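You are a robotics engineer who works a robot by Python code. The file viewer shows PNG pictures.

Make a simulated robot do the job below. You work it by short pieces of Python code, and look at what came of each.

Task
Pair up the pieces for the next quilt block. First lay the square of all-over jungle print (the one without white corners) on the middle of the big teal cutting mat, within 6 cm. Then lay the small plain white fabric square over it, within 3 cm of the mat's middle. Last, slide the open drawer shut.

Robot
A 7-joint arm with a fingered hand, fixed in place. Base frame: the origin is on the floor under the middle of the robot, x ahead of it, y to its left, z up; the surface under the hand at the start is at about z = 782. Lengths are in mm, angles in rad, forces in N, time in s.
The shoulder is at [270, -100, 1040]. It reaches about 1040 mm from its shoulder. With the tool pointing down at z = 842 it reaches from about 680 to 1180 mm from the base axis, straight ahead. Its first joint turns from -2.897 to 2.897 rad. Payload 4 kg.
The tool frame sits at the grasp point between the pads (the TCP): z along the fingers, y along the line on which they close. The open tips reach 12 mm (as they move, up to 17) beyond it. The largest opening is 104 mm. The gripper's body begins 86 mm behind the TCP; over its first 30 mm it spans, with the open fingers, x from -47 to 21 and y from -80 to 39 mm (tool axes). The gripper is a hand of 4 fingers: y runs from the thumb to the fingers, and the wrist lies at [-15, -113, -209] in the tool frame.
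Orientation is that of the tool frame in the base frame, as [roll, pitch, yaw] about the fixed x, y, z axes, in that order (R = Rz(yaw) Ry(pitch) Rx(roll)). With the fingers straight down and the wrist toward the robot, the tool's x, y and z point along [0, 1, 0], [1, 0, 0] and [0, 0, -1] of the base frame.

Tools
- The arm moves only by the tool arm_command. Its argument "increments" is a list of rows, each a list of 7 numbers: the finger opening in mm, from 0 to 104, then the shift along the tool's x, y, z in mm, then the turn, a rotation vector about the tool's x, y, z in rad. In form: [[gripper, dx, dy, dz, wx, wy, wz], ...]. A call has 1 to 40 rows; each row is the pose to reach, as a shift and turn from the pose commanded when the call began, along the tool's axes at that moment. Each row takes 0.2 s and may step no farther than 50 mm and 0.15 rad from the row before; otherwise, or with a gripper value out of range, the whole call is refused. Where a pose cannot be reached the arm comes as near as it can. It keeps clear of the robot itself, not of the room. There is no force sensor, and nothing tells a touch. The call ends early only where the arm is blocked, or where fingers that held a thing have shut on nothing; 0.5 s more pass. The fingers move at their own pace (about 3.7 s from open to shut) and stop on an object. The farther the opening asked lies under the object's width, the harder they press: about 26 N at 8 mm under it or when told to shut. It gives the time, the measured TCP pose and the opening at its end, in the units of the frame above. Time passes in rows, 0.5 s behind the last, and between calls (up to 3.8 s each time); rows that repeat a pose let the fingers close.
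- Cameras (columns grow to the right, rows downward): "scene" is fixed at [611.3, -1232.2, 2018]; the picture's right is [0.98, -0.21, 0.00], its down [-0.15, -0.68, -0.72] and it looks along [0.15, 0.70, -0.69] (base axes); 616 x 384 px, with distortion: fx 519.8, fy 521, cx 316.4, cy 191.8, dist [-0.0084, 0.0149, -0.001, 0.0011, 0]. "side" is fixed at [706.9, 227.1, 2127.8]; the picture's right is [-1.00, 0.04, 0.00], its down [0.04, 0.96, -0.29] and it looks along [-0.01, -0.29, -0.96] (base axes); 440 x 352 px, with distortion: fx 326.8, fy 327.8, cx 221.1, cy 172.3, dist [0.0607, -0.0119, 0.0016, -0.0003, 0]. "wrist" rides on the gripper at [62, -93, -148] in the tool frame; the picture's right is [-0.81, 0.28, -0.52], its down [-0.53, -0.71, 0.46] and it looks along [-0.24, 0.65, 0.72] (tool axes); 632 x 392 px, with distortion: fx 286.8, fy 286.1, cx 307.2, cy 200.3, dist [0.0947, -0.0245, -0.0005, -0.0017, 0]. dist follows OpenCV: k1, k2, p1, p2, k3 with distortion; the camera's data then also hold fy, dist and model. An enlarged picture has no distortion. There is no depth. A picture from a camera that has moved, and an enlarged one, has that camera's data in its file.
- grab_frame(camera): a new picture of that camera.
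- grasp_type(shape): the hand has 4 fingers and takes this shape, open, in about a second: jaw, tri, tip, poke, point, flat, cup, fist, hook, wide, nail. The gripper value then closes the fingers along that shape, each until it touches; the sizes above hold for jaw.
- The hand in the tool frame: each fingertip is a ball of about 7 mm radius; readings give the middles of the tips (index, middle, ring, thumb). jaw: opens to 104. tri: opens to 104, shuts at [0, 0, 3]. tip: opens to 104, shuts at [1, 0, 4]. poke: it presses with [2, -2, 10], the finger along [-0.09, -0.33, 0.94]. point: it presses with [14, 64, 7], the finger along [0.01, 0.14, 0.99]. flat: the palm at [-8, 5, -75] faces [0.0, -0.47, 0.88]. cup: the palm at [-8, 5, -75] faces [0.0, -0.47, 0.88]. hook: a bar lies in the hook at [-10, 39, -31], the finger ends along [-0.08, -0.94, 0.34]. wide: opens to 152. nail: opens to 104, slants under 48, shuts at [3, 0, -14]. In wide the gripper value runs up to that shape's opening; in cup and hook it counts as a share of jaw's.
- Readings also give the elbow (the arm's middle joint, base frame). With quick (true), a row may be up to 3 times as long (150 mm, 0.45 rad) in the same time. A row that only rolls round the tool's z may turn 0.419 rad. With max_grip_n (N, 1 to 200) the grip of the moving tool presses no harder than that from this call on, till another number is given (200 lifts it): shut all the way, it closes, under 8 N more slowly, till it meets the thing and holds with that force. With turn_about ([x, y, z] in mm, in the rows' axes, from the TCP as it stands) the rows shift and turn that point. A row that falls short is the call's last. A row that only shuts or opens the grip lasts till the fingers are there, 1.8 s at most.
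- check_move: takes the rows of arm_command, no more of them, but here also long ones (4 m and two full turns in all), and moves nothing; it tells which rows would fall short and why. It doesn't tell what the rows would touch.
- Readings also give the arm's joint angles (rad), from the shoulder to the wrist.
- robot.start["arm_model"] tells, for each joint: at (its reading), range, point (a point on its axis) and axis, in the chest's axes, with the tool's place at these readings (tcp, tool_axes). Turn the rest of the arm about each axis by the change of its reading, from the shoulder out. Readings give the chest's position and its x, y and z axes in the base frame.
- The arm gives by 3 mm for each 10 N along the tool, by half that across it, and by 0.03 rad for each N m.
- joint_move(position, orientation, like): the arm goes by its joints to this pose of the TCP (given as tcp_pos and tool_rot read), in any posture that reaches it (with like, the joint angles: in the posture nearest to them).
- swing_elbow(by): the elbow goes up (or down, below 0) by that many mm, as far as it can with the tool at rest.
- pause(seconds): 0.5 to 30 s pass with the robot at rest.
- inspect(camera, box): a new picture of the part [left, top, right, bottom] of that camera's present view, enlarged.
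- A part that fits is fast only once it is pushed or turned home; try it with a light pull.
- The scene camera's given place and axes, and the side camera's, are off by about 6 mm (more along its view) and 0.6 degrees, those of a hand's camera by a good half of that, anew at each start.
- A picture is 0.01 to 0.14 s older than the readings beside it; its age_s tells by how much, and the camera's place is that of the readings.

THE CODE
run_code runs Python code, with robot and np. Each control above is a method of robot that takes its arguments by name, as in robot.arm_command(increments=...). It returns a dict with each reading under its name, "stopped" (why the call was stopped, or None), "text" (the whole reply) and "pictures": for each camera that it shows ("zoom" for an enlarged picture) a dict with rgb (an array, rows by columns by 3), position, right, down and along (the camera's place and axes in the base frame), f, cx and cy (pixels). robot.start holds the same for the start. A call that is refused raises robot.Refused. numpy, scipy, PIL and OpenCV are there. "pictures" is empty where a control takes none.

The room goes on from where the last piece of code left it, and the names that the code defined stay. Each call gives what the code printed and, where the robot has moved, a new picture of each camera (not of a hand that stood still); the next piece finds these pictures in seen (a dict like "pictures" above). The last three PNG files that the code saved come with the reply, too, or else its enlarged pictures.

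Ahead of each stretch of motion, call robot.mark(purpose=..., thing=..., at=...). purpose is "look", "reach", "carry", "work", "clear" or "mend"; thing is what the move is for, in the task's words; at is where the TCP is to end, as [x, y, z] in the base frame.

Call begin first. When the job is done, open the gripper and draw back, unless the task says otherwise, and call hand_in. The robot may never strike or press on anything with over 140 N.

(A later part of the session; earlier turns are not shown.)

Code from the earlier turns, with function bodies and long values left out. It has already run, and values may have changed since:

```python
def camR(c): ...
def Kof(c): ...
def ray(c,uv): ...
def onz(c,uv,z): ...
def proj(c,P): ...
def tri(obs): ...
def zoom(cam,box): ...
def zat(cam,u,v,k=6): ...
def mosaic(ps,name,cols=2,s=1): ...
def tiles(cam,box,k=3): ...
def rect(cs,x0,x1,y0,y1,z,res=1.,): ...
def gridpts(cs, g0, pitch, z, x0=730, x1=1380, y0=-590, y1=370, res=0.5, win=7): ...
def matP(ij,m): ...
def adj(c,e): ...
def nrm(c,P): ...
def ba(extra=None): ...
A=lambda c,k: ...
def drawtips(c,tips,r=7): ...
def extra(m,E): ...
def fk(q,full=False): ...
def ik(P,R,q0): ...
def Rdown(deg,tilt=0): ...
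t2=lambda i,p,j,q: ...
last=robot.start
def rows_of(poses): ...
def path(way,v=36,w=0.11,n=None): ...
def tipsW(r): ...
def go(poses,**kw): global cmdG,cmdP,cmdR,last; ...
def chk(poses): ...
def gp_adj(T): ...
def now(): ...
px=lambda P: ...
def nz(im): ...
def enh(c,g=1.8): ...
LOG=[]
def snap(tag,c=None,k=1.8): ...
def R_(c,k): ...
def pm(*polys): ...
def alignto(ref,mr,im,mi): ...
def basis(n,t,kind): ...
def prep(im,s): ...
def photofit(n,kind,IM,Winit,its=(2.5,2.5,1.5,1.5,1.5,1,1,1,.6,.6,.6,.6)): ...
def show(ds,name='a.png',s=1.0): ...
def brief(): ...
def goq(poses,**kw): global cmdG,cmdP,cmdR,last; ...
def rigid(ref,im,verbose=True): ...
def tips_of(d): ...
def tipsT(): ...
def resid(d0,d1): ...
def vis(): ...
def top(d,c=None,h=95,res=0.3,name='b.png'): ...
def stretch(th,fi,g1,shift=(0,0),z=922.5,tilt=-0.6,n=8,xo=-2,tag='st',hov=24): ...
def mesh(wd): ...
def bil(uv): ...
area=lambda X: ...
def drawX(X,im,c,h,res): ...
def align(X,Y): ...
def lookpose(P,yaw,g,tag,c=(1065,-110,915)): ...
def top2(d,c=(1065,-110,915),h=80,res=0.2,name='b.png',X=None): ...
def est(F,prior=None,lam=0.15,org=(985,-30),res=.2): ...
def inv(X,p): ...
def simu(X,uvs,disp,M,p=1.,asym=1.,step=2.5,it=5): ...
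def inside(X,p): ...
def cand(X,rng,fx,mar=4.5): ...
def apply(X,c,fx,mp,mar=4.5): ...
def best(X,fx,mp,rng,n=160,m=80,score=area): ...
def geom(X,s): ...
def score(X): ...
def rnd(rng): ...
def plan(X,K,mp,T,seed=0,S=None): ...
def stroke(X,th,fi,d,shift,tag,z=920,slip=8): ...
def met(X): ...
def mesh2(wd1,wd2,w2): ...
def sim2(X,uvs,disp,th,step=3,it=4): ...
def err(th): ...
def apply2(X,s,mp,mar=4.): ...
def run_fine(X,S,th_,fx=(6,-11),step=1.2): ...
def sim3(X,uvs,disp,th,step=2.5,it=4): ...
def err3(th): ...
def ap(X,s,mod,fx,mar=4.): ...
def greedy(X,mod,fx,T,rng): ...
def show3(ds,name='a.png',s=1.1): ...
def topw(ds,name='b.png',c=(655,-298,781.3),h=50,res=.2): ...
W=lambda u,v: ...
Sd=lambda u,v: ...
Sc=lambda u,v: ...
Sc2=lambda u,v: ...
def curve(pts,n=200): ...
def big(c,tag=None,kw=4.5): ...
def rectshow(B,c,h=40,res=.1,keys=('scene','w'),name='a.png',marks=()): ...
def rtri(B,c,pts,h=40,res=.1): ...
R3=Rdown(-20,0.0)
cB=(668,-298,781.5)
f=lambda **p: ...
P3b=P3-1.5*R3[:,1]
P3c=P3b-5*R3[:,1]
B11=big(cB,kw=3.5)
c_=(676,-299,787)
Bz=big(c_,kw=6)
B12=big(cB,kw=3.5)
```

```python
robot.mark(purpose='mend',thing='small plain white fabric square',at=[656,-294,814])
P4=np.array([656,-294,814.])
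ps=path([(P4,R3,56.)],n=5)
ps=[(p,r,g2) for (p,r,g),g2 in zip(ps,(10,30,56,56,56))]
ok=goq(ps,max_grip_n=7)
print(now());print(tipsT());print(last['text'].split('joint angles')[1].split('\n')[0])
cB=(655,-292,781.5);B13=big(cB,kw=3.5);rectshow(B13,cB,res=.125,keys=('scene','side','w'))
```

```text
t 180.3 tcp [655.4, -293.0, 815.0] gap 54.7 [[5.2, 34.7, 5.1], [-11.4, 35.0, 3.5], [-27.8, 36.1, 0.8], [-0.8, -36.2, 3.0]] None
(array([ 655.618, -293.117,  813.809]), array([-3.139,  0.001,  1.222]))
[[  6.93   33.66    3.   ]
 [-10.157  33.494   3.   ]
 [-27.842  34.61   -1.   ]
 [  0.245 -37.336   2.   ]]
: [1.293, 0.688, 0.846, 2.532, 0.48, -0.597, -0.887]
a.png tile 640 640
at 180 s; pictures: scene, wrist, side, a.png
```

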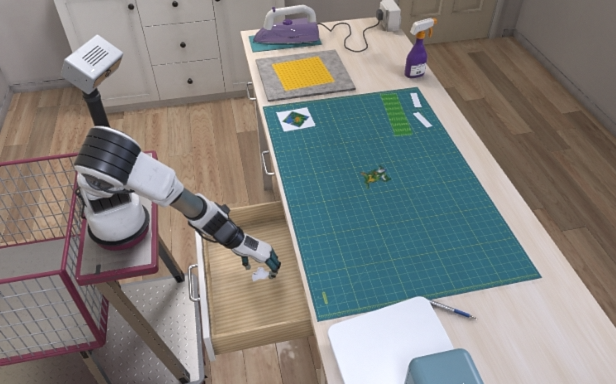

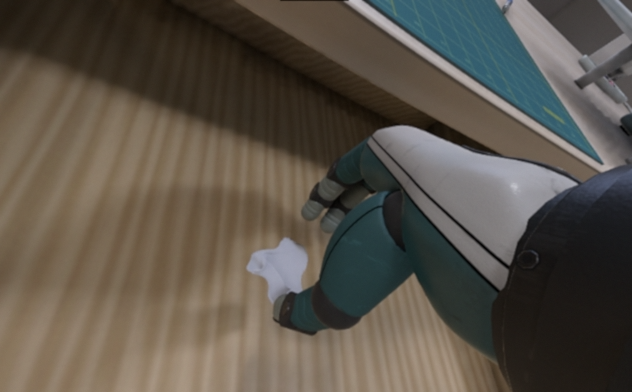

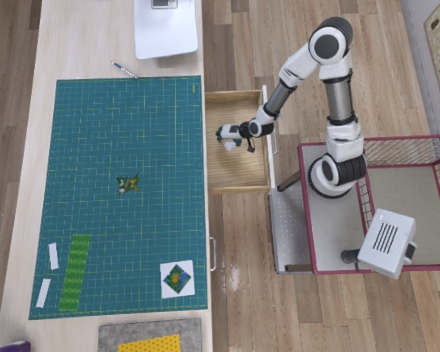

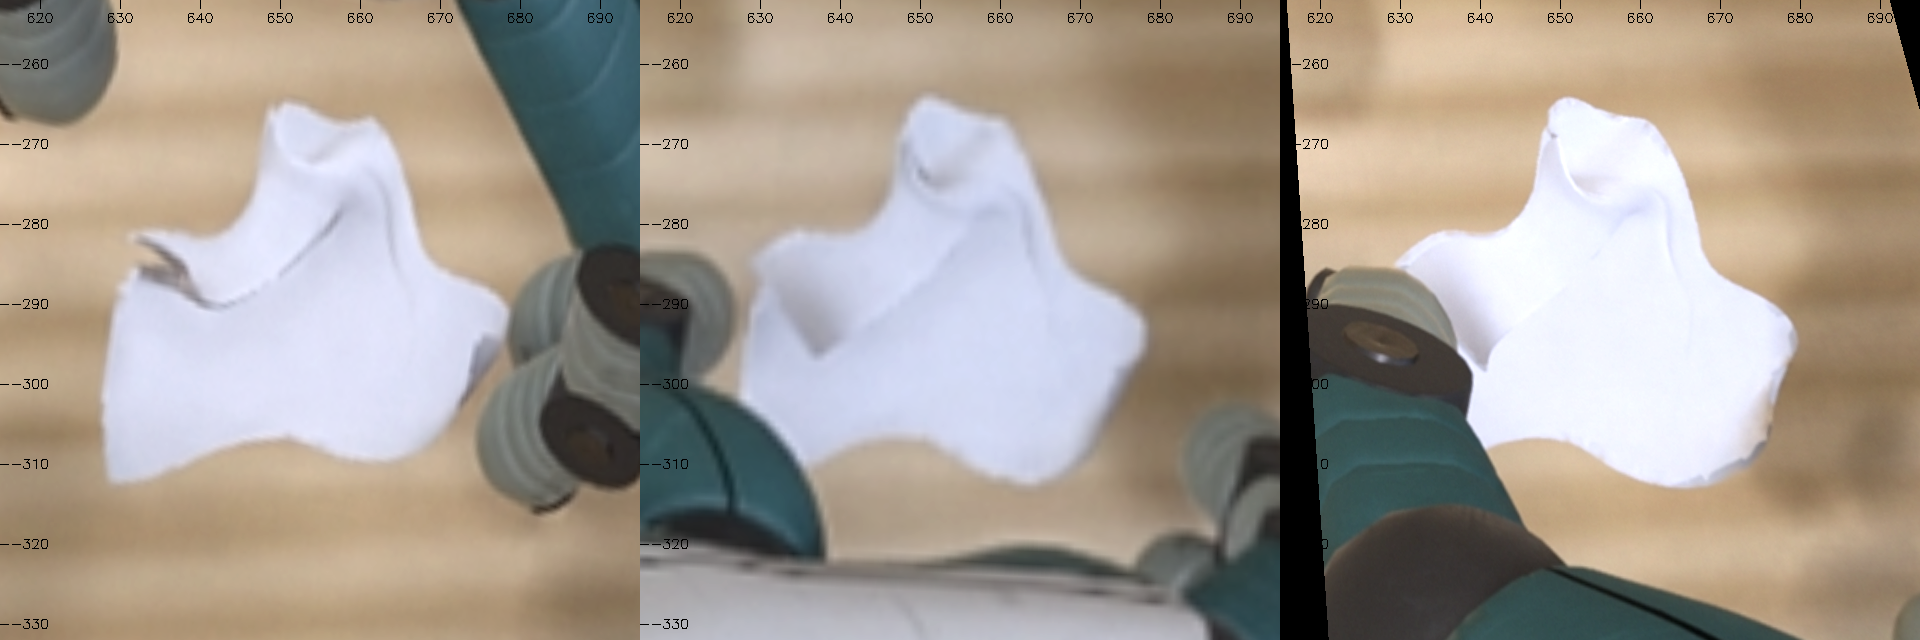

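```python
c_=(670,-300,781.5)
acc={k:[] for k in('scene','side','w')}
for i in range(4):
    Bz=big(c_,kw=6)
    for k in acc: acc[k].append(Bz[k]['rgb'].astype(float))
def stretch(im,lo=40,hi=None):
    hi=np.percentile(im,99.8) if hi is None else hi
    return (np.clip((im-lo)/(hi-lo),0,1)**2.0*255).astype(np.uint8)
ims=[]
for k in acc:
    b=dict(Bz[k]);b['rgb']=np.mean(acc[k],0).round().astype(np.uint8)
    ims.append(stretch(rect([b],650,690,-320,-280,781.5,.0625).astype(float)))
mosaic(ims,'a.png',3)
```

```text
a.png tile 640 640
at 180 s; pictures: a.png
```

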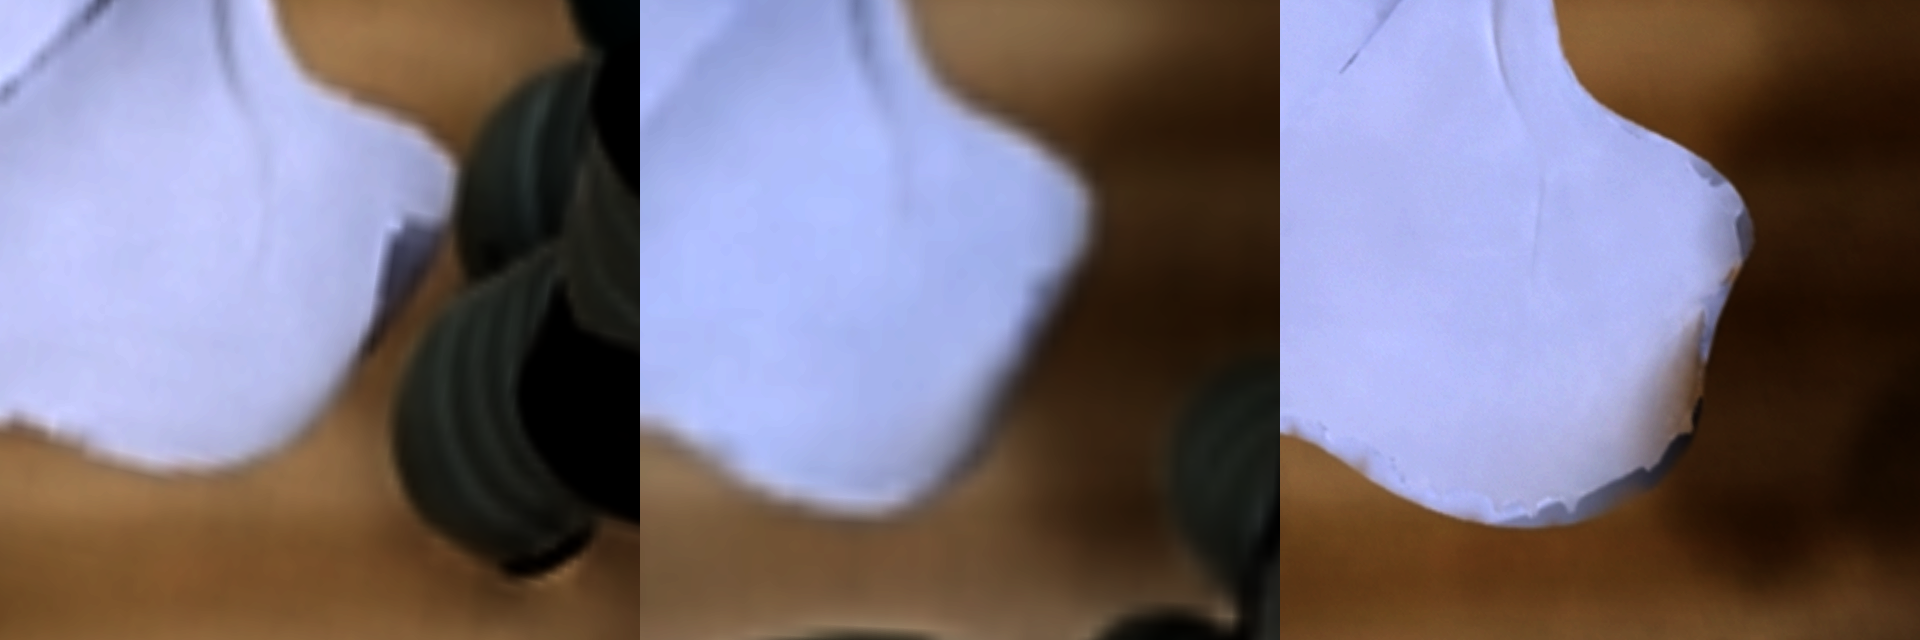

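```python
L={l['tag']:l for l in LOG}
show3([L[k] for k in('w down','w 12','w down2')],'a.png',1)
show3([L[k] for k in('w 15','w 0','w lift')],'b.png',1)
for k in('w hover','w down','w 12','w down2','w 15','w 0','w lift','fold shut','fold lifted','over middle','e2 down','e2 shut','e2 up3','spread down','spread 64'):
    l=L[k]['last'];print(k,l['time_s'],l['shape'],L[k]['now'][0].round(1),L[k]['now'][1].round(3),l['finger_gap'],l['fingertips'])
```

```text
a.png tile 632 389
b.png tile 632 389
w hover 130.7 nail [ 681.  -293.   813.4] [-3.139 -0.002  1.711] 24.4 [[2.7, 18.8, -14.5], [-9.5, -4.1, -46.8], [-24.9, -7.4, -55.6], [2.1, -20.3, -14.7]]
w down 132.5 nail [ 672.  -298.4  773.7] [-3.14  -0.001  1.709] 24.5 [[2.7, 18.8, -14.5], [-9.5, -4.1, -46.8], [-24.9, -7.4, -55.6], [2.1, -20.3, -14.7]]
w 12 133.8 nail [ 671.8 -298.5  773.5] [-3.14  -0.001  1.708] 11.0 [[2.7, 11.0, -14.8], [-8.1, -4.1, -51.9], [-24.8, -7.7, -58.0], [2.9, -12.2, -16.4]]
w down2 135.6 nail [ 674.1 -298.7  772.8] [-3.125 -0.002  1.726] 25.9 [[2.8, 18.6, -15.0], [-9.3, -4.2, -47.7], [-25.6, -6.3, -55.4], [2.5, -19.0, -16.5]]
w 15 136.7 nail [ 674.5 -300.2  771.3] [-3.123 -0.001  1.726] 13.0 [[3.9, 11.7, -16.1], [-8.4, -3.4, -54.7], [-25.1, -7.2, -62.1], [2.9, -8.8, -17.9]]
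w 0 137.7 nail [ 674.5 -300.   771.2] [-3.123 -0.001  1.726] 4.6 [[3.4, 7.5, -16.1], [-7.5, -2.0, -58.0], [-25.0, -4.3, -64.7], [2.4, -5.8, -18.3]]
w lift 138.8 nail [ 670.7 -297.7  788.1] [-3.12  -0.001  1.726] 0.1 [[5.0, 5.9, -14.4], [-7.5, -2.0, -58.0], [-25.0, -4.3, -64.7], [2.8, -4.9, -16.0]]
fold shut 52.9 jaw [ 848.3 -456.7  928.7] [ 3.14  -0.002  0.586] 13.4 [[5.5, 13.1, 3.9], [-11.3, 13.9, 4.1], [-28.7, 10.2, 0.8], [0.8, -13.7, 1.6]]
fold lifted 56.3 jaw [ 859.1 -436.2  980.4] [ 3.142 -0.002  0.586] 0.2 [[4.7, 2.7, 4.4], [-11.1, 1.6, 5.2], [-28.9, 0.0, 0.7], [-0.8, -9.7, 4.2]]
over middle 59.9 jaw [1065.9 -101.9  965.7] [-3.14  -0.002  1.485] 0.2 [[4.7, 1.6, 4.7], [-11.1, 1.6, 5.2], [-28.9, 0.0, 0.7], [-0.8, -9.7, 4.2]]
e2 down 29.5 jaw [ 898.6 -481.5  927. ] [ 3.141 -0.007  0.475] 14.4 [[5.9, 14.0, 4.0], [-11.4, 13.9, 4.6], [-28.1, 13.5, 1.0], [0.4, -14.9, 3.0]]
e2 shut 40.1 jaw [ 899.7 -481.5  926.2] [-3.139 -0.008  0.477] 14.5 [[6.5, 11.6, 2.7], [-11.4, 13.9, 4.6], [-28.4, 7.5, 0.6], [-0.1, -13.9, 2.6]]
e2 up3 45.0 jaw [ 898.4 -481.3  926.8] [-3.141 -0.008  0.476] 13.7 [[6.5, 11.6, 2.7], [-11.4, 13.9, 4.6], [-28.4, 7.5, 0.6], [-0.1, -12.9, 2.9]]
spread down 47.6 jaw [ 847.2 -456.8  926.6] [ 3.136 -0.002  0.585] 30.2 [[5.8, 21.9, 4.6], [-10.3, 22.3, 4.2], [-28.2, 21.7, 1.4], [1.0, -21.7, 3.2]]
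spread 64 51.1 jaw [ 849.3 -457.3  925.5] [ 3.134 -0.004  0.589] 69.8 [[6.3, 36.4, 3.7], [-11.2, 41.7, 3.1], [-27.5, 36.0, 1.1], [-0.3, -47.1, 3.3]]
at 180 s; pictures: a.png, b.png
```

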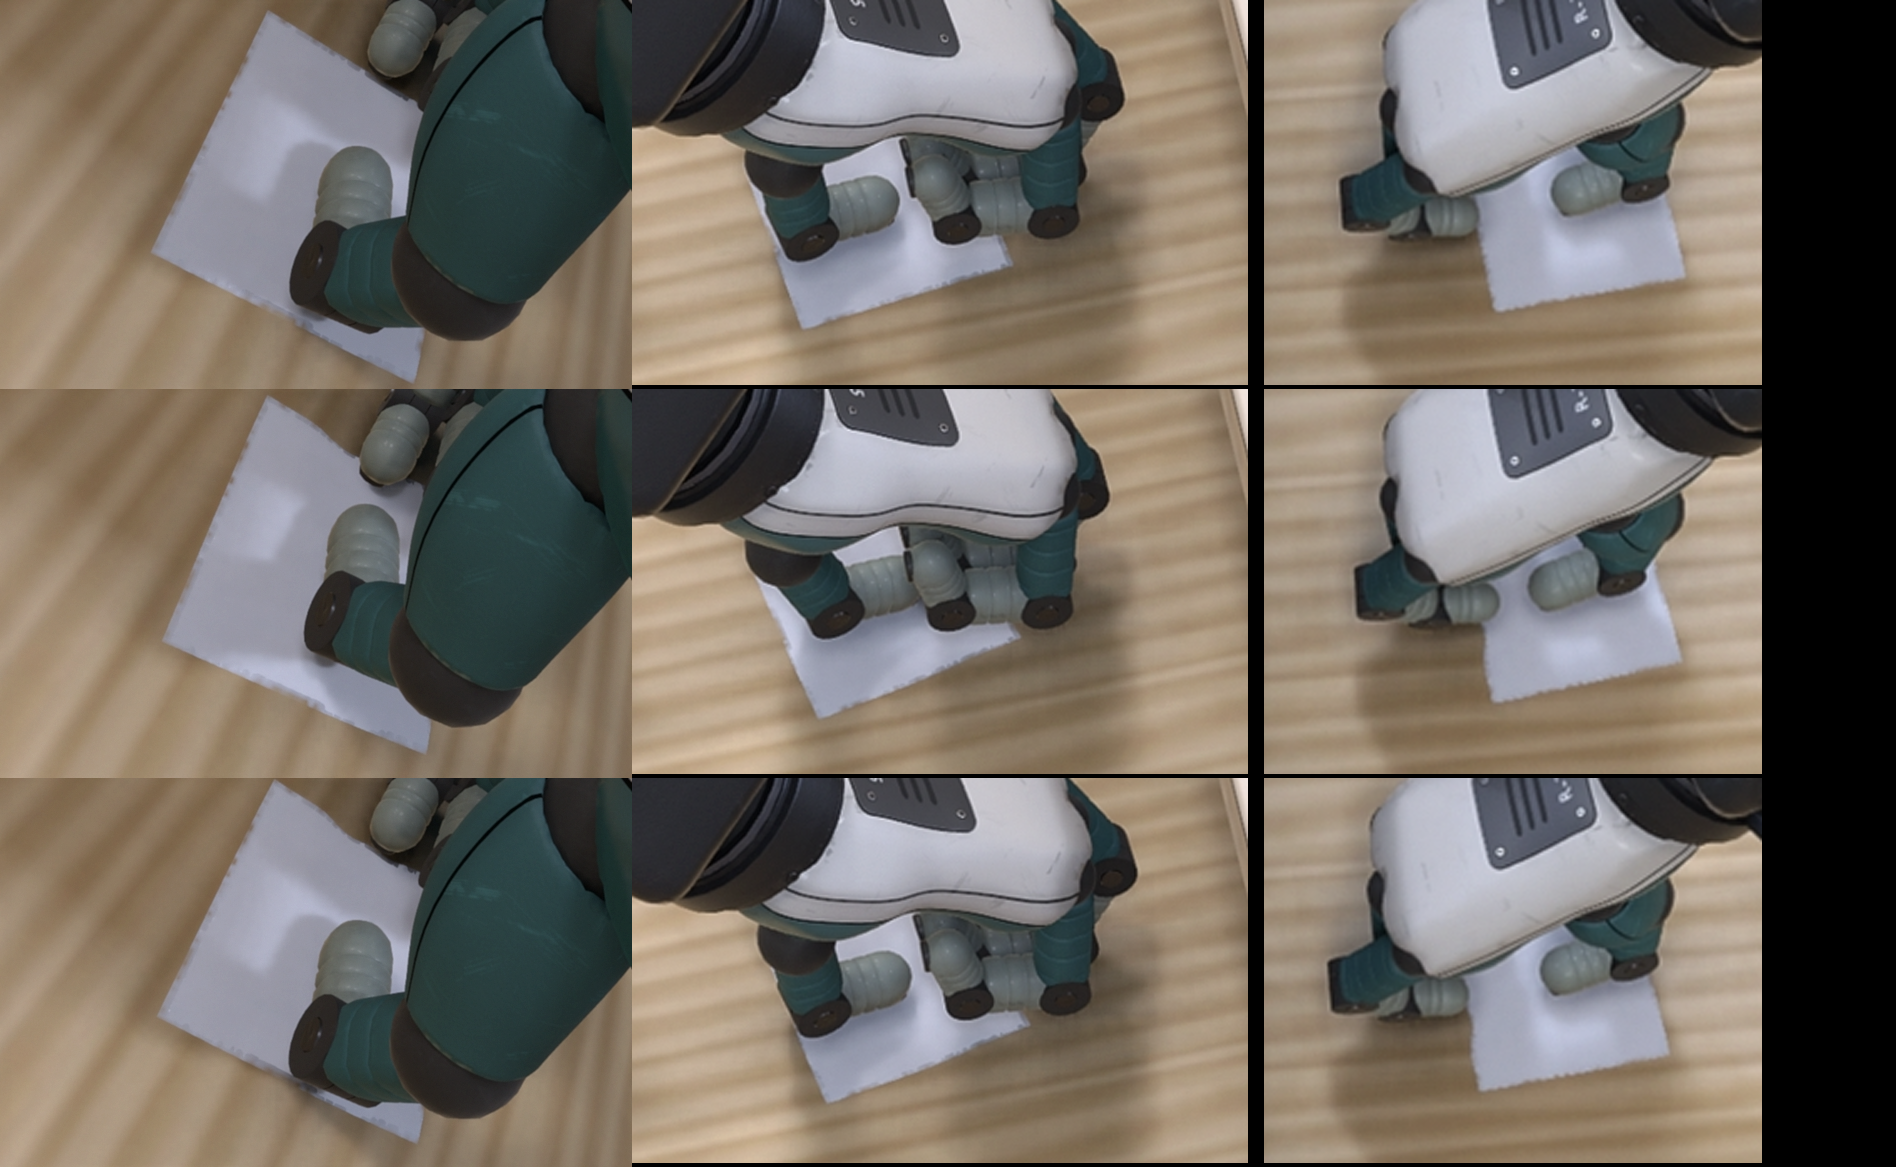

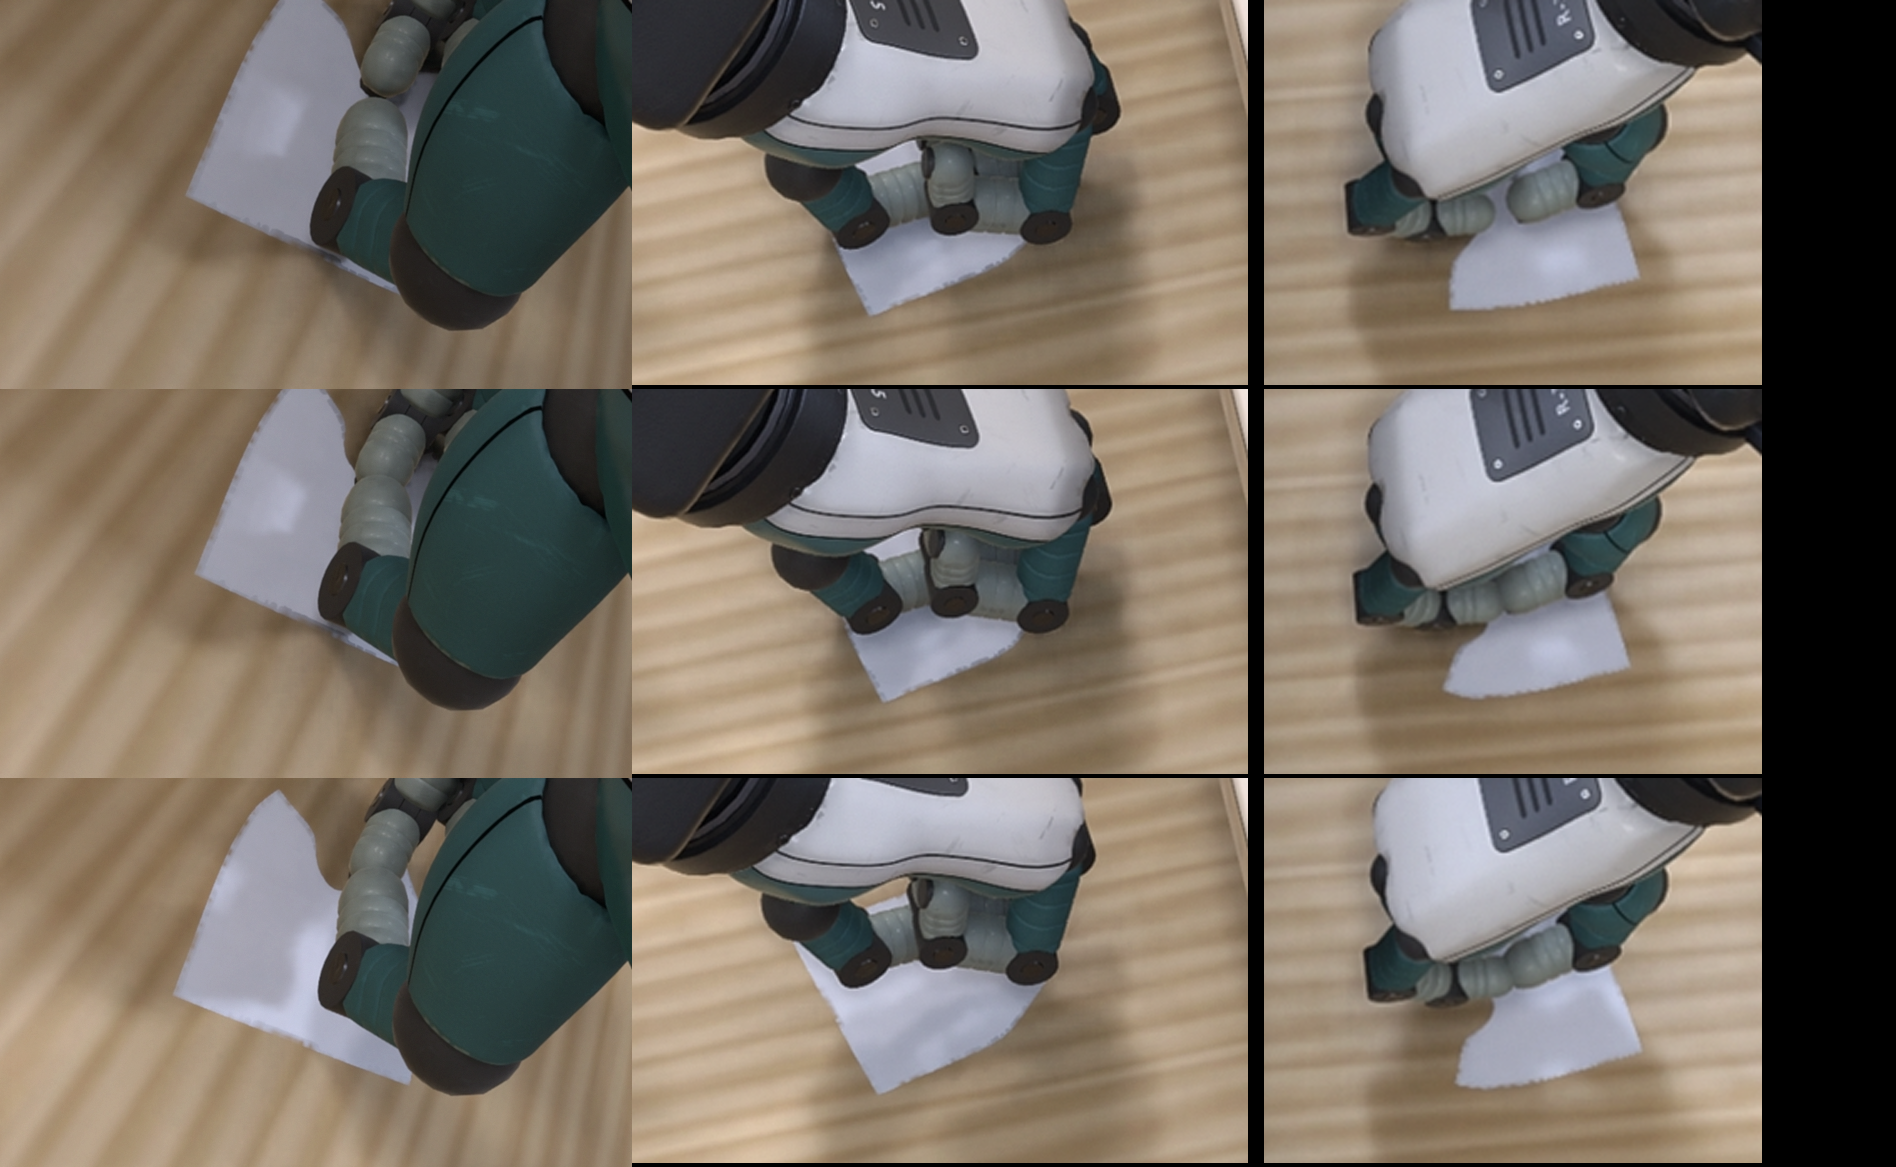

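```python
R5=Rdown(-90,0.3);P5=np.array([654.5,-288,788.5])
ps=path([(np.array([654.5,-288.,806.]),R5,54.)],w=0.135)
ps=[(p,r,56.) for p,r,g in ps]+[(np.r_[P5[:2],z],R5,56.) for z in(802,797,793,790,788.5)]
chk(ps)
robot.mark(purpose='reach',thing='small plain white fabric square',at=P5.tolist())
ok=goq(ps,max_grip_n=20)
print(now());print(tipsT())
cB=(655,-288,781.5);B14=big(cB,kw=3.2);rectshow(B14,cB,res=.125,keys=('scene','side','w'))
```

```text
17 every row is in reach
fingertips at the last pose, as now bent (base frame): [[660.0, -322.0, 785.0], [643.0, -322.0, 785.0], [626.0, -323.0, 789.0], [654.0, -251.0, 787.0]]
t 183.9 tcp [653.5, -287.8, 792.9] gap 54.3 [[5.2, 34.7, 5.1], [-11.2, 34.2, 4.3], [-27.8, 36.1, 0.8], [-0.8, -36.2, 3.0]] None
(array([ 653.293, -288.478,  793.118]), array([ 3.14 , -0.002,  0.   ]))
[[  5.5    34.018   3.322]
 [-11.5    33.018   3.327]
 [-28.5    34.997  -0.683]
 [ -0.5   -36.992   1.694]]
a.png tile 640 640
at 184 s; pictures: scene, wrist, side, a.png
```

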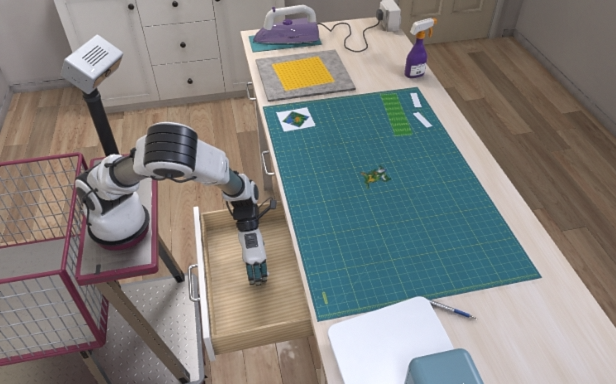

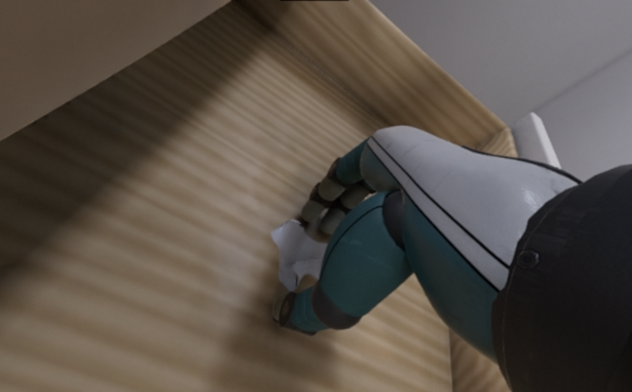

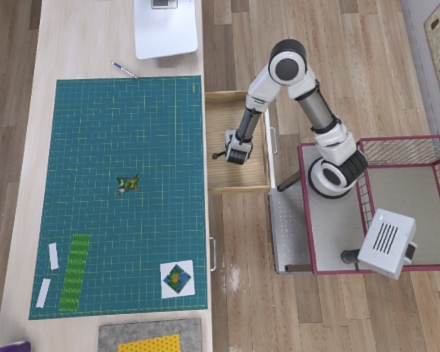

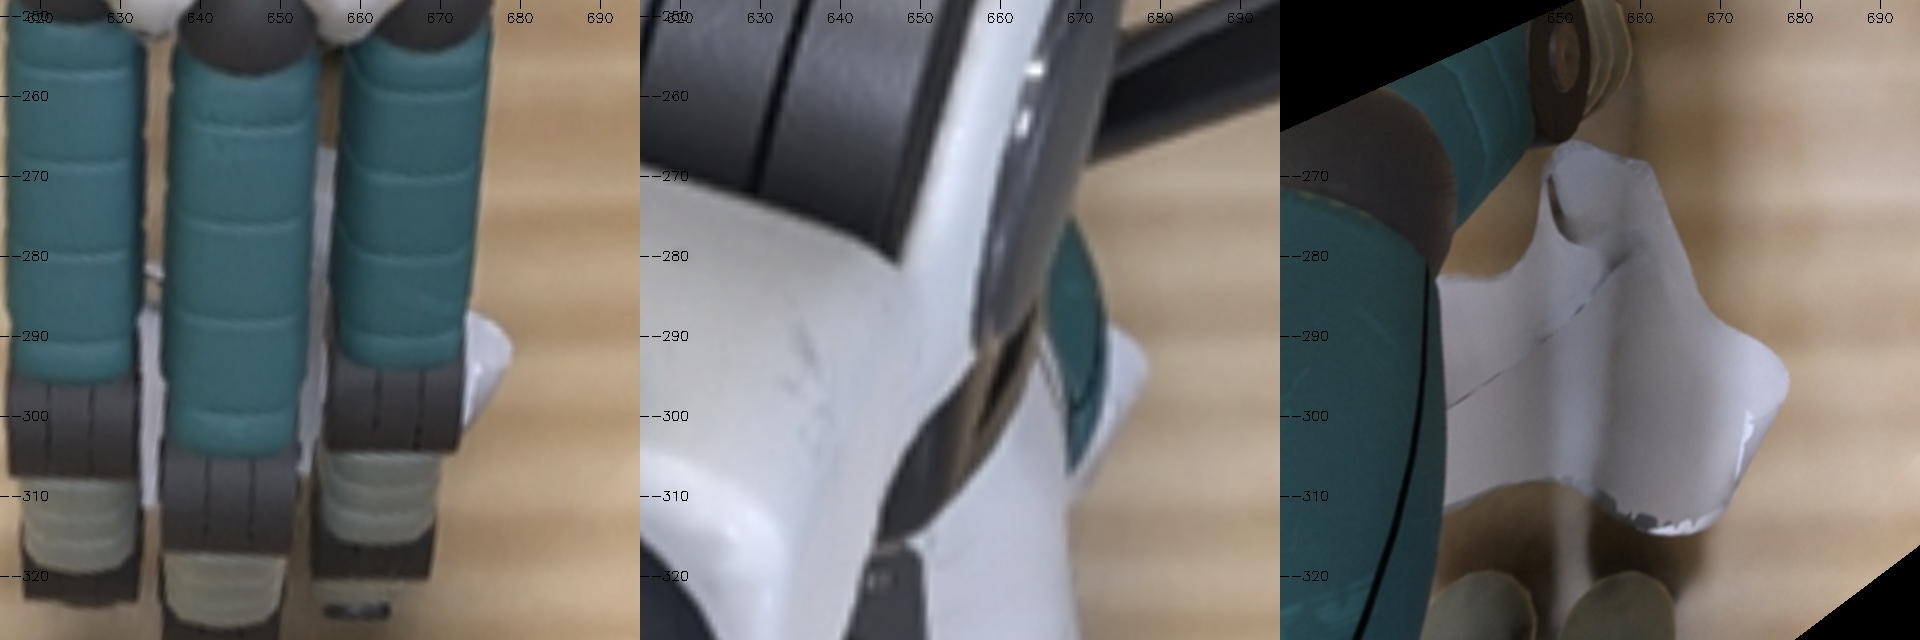

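```python
P5b=P5+[1.0,0,-0.5]
ok=goq([(P5b,R5,0.)],max_grip_n=20)
mov=[]
for i in range(10):
    r=robot.inspect(camera='wrist',box=[225,200,365,310]) ; mov.append((r['pictures']['zoom'],r.get('time_s')))
print([m[1] for m in mov]);print(now());print(tipsT())
mosaic([enh(m[0],1.8) for m in mov],'b.png',5,.75)
B15=big(cB,kw=3.2);rectshow(B15,cB,res=.125,keys=('scene','side','w'))
```

```text
t 184.6 tcp [653.9, -288.3, 793.0] gap 50.0 [[5.2, 34.4, 3.2], [-10.5, 28.3, 4.3], [-26.8, 27.7, 0.4], [-1.2, -32.9, 3.1]] None
[None, None, None, None, None, None, None, None, None, None]
(array([ 653.848, -289.255,  793.173]), array([-3.141, -0.002, -0.001]))
[[  4.5    33.015   2.827]
 [-11.5    27.015   2.859]
 [-27.5    26.994  -1.141]
 [ -1.5   -33.989   2.178]]
b.png tile 474 291
a.png tile 640 640
at 185 s; pictures: scene, wrist, side, a.png
```

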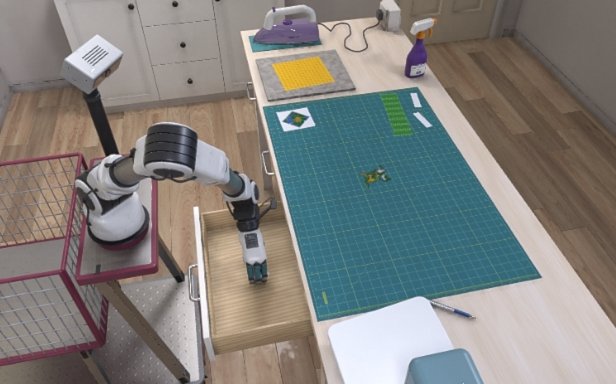

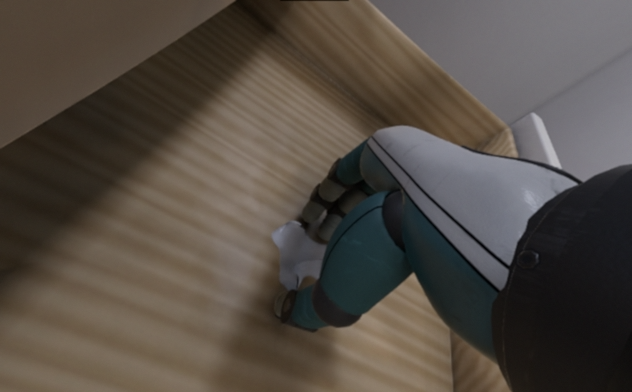

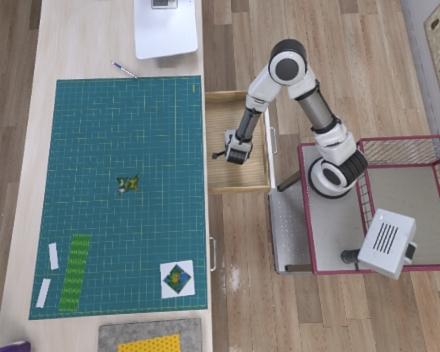

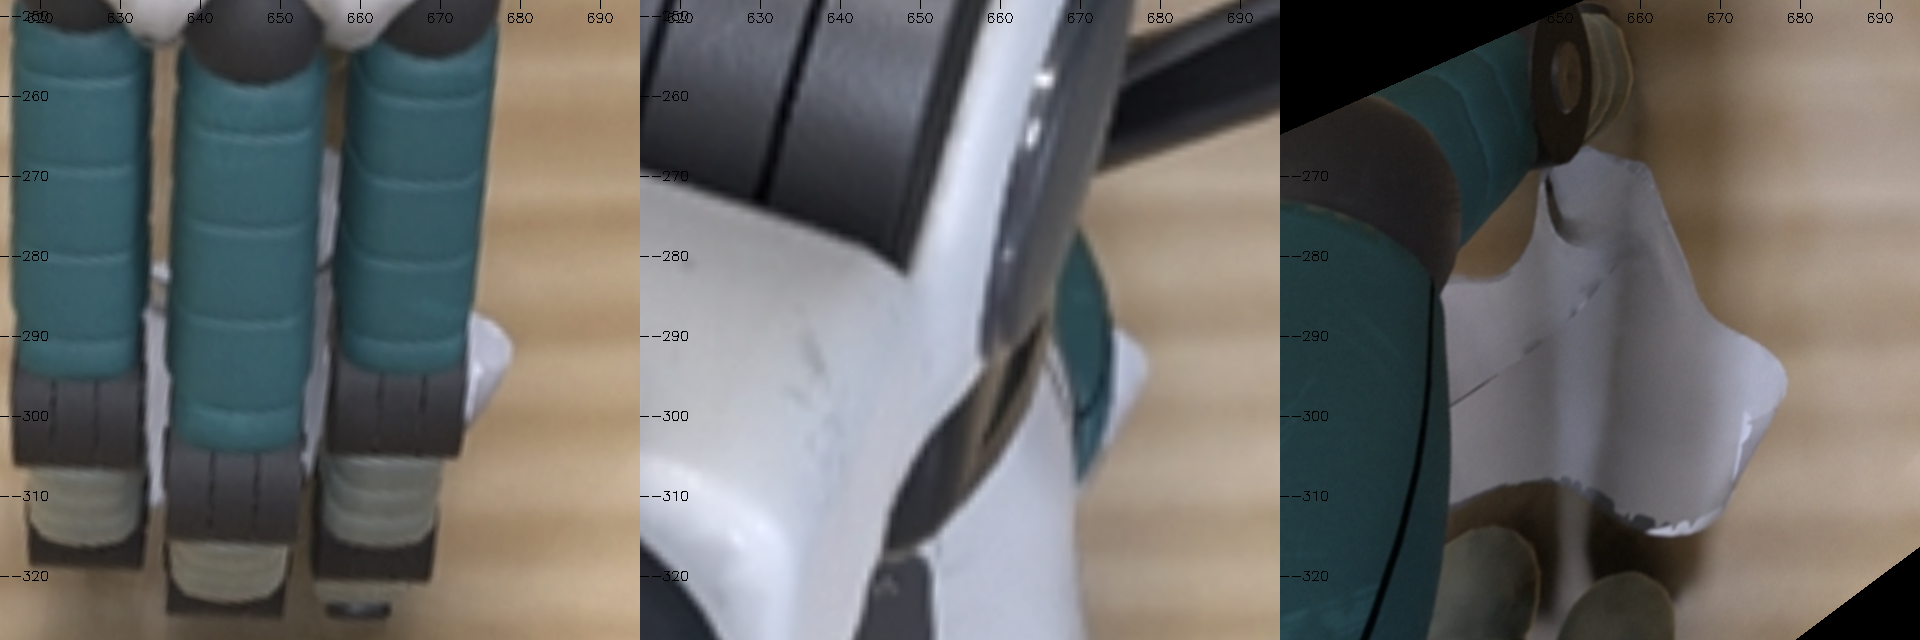

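```python
mov=[robot.inspect(camera='wrist',box=[225,200,365,310])['pictures']['zoom']]
T=tipsT();print(T.round(1).tolist())
for i in range(5):
    if T[0,1]-T[3,1]<17: break
    last=robot.pause(seconds=0.5);brief();T=np.array(last['fingertips'])
    mov.append(robot.inspect(camera='wrist',box=[225,200,365,310])['pictures']['zoom'])
print(now())
B15=big(cB,kw=3.2);rectshow(B15,cB,res=.125,keys=('scene','side','w'))
mosaic([enh(m,1.8) for m in mov],'b.png',3,1)
```

```text
[[4.5, 33.0, 2.8], [-11.5, 27.0, 2.9], [-27.5, 27.0, -1.1], [-1.5, -34.0, 2.2]]
t 185.1 tcp [653.9, -288.2, 792.8] gap 46.1 [[5.2, 34.4, 3.2], [-10.8, 21.8, 3.1], [-26.9, 21.1, 0.1], [-1.2, -32.9, 3.1]] None
t 186.3 tcp [653.9, -288.2, 792.8] gap 36.0 [[5.2, 34.4, 3.2], [-11.4, 5.6, 4.0], [-26.8, 5.4, 0.0], [-1.2, -32.9, 3.1]] None
t 187.2 tcp [656.4, -288.2, 791.5] gap 13.3 [[5.7, 13.8, 0.4], [-10.3, -7.1, -0.6], [-27.8, 8.0, 0.3], [2.6, 2.6, -4.5]] None
(array([ 654.442, -288.885,  790.708]), array([-3.139, -0.003, -0.002]))
a.png tile 640 640
b.png tile 632 389
at 188 s; pictures: scene, wrist, side, a.png, b.png
```

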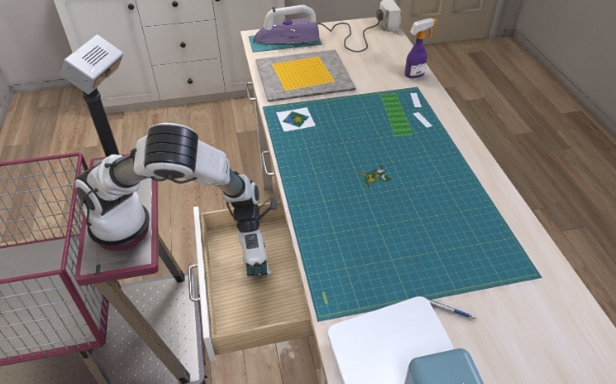

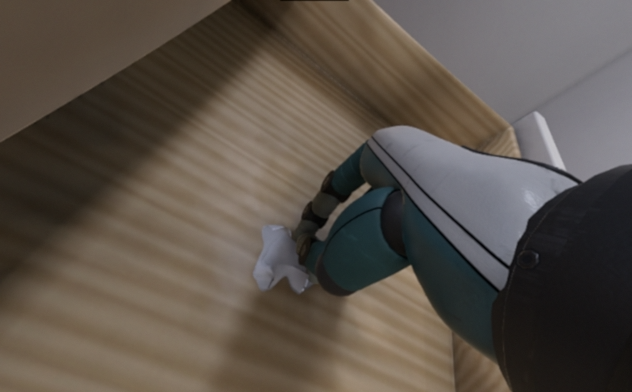

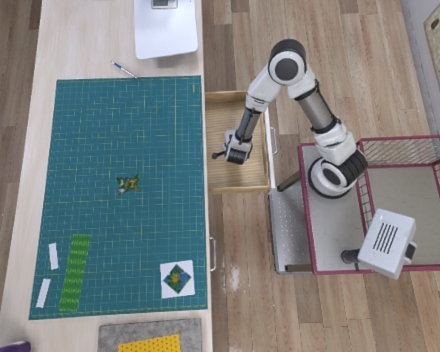

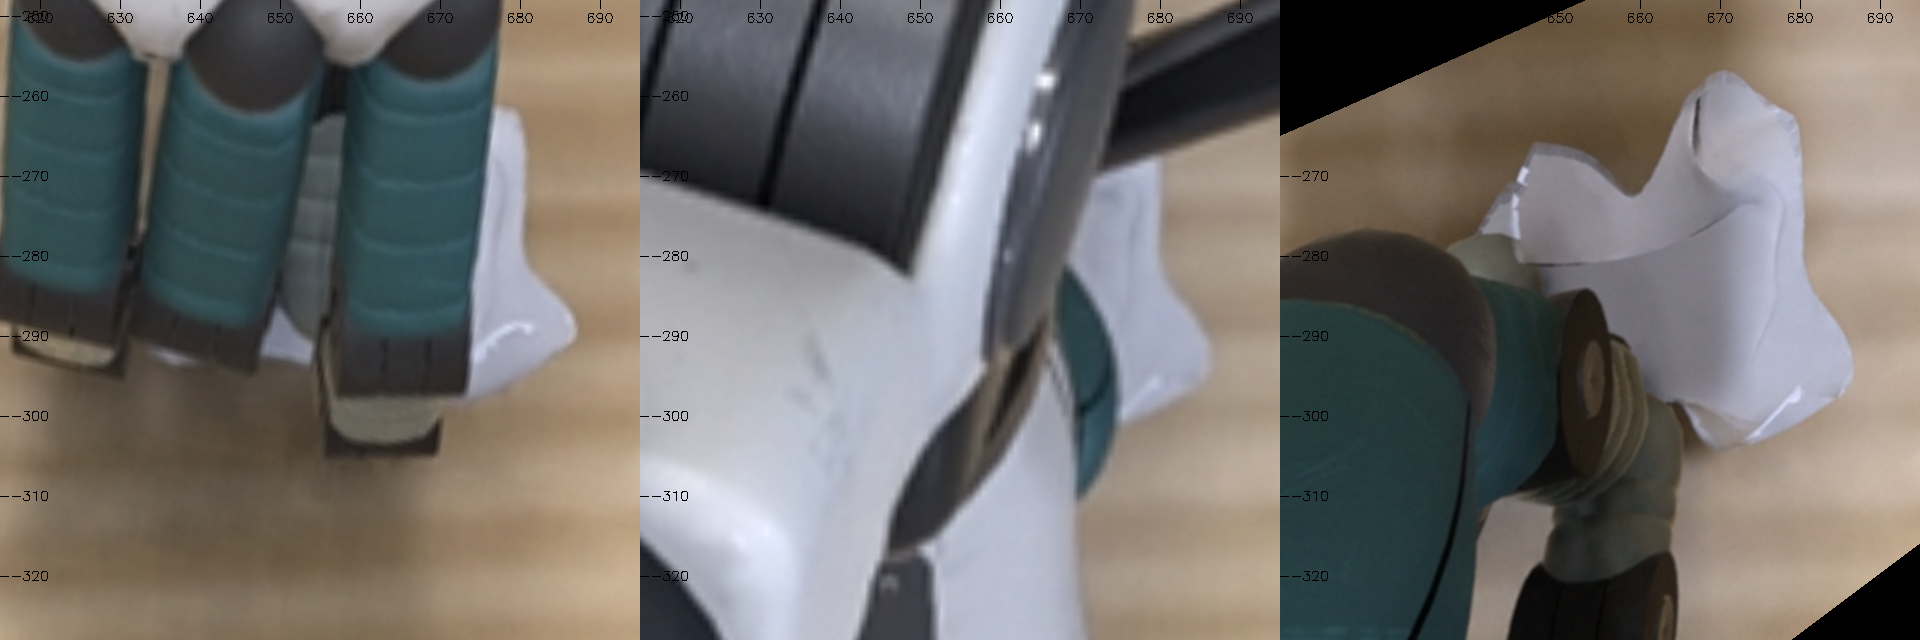

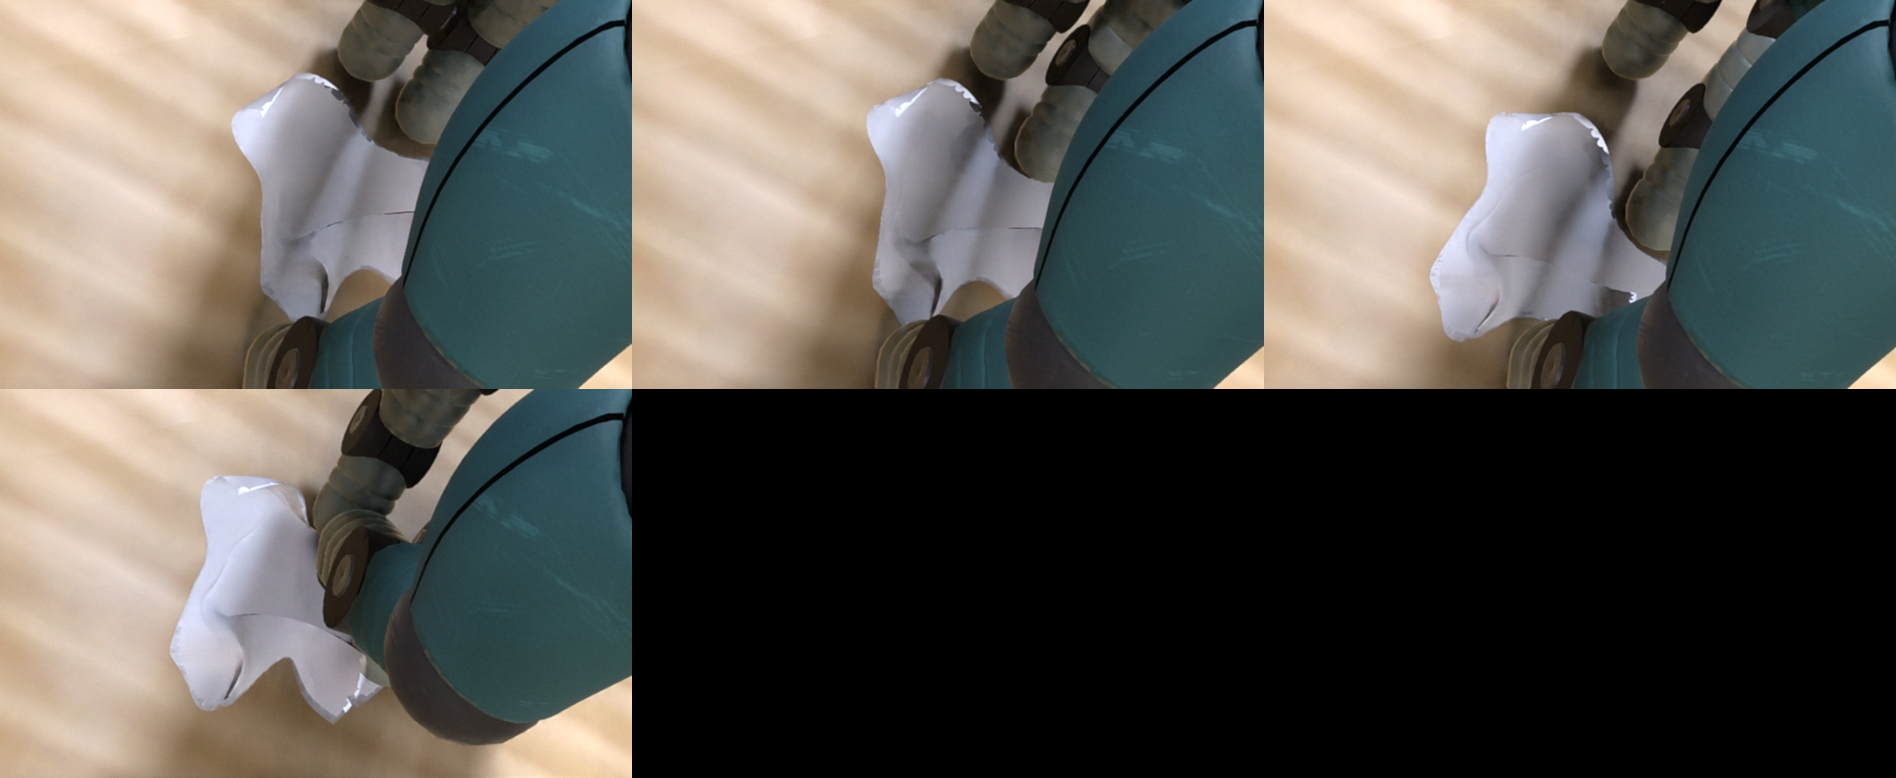

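```python
robot.mark(purpose='mend',thing='small plain white fabric square',at=[660,-284,808])
ok=goq([(np.array(p),R5,0.) for p in([655.5,-288,793.],[655.5,-288,799],[656,-287.5,805],[657,-287,808])],max_grip_n=12)
print(now());print(tipsT())
cB=(660,-283,781.5);B16=big(cB,kw=3.2);rectshow(B16,cB,res=.125,keys=('scene','side','w'))
```

```text
t 189.5 tcp [655.9, -286.8, 808.2] gap 0.3 [[6.4, 7.7, 5.1], [-10.3, 2.8, 4.6], [-28.6, 3.2, 0.6], [0.5, -5.2, 3.2]] None
(array([ 656.323, -286.676,  807.423]), array([-3.134, -0.   , -0.   ]))
[[  5.      5.016   2.974]
 [-12.      2.016   2.989]
 [-29.      1.995  -1.01 ]
 [ -1.     -5.989   2.031]]
a.png tile 640 640
at 190 s; pictures: scene, wrist, side, a.png
```

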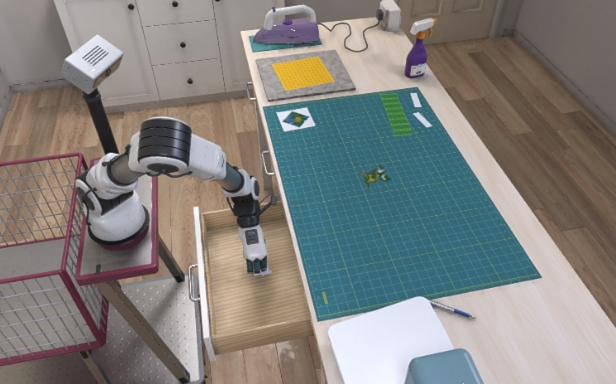

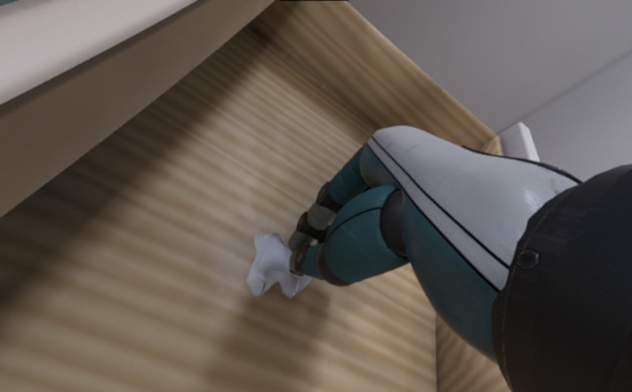

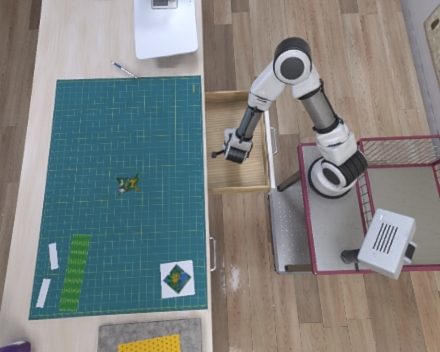

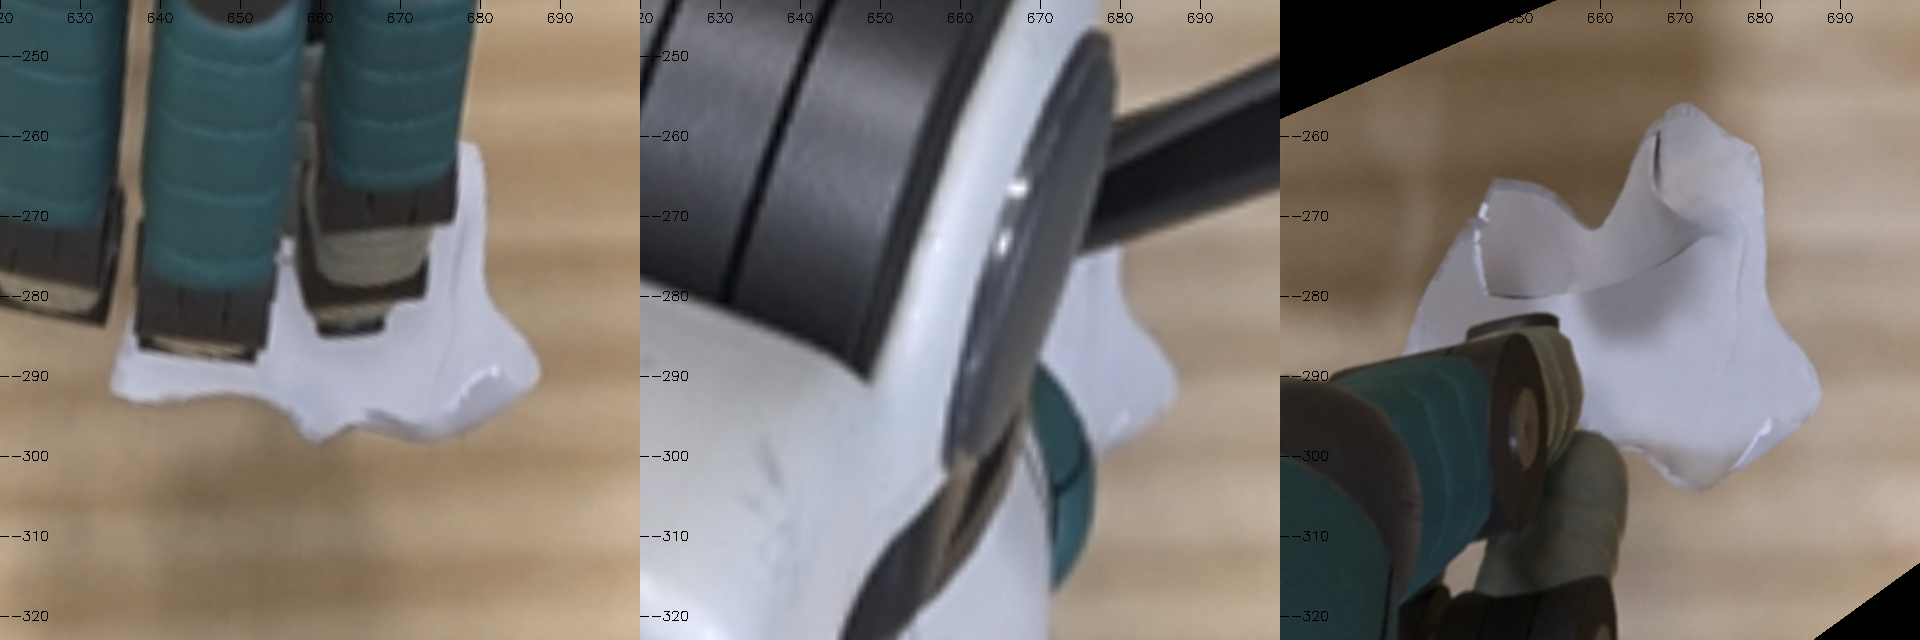

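```python
R6=Rdown(-106,0.0);P6=np.array([668.5,-279.,795.5])
ps=path([(np.array([668.5,-279.,807.]),R6,50.)],n=5)
ps=[(p,r,50.) for p,r,g in ps]+[(np.r_[P6[:2],z],R6,50.) for z in(804,800,797,795.5)]
robot.mark(purpose='reach',thing='small plain white fabric square',at=P6.tolist())
ok=goq(ps,max_grip_n=12)
print(now());print(tipsT())
cB=(665,-281,781.5);B17=big(cB,kw=3.2);rectshow(B17,cB,res=.125,keys=('scene','side','w'))
```

```text
t 191.9 tcp [667.7, -278.0, 796.5] gap 49.8 [[6.1, 32.0, 3.5], [-11.2, 32.2, 2.8], [-28.7, 32.2, 0.3], [-0.2, -33.2, 3.7]] None
(array([ 667.521, -279.326,  796.012]), array([-3.141,  0.004, -0.278]))
[[  5.456  31.725   3.5  ]
 [-12.264  31.605   2.5  ]
 [-29.022  31.209  -0.5  ]
 [ -0.925 -34.065   2.5  ]]
a.png tile 640 640
at 192 s; pictures: scene, wrist, side, a.png
```

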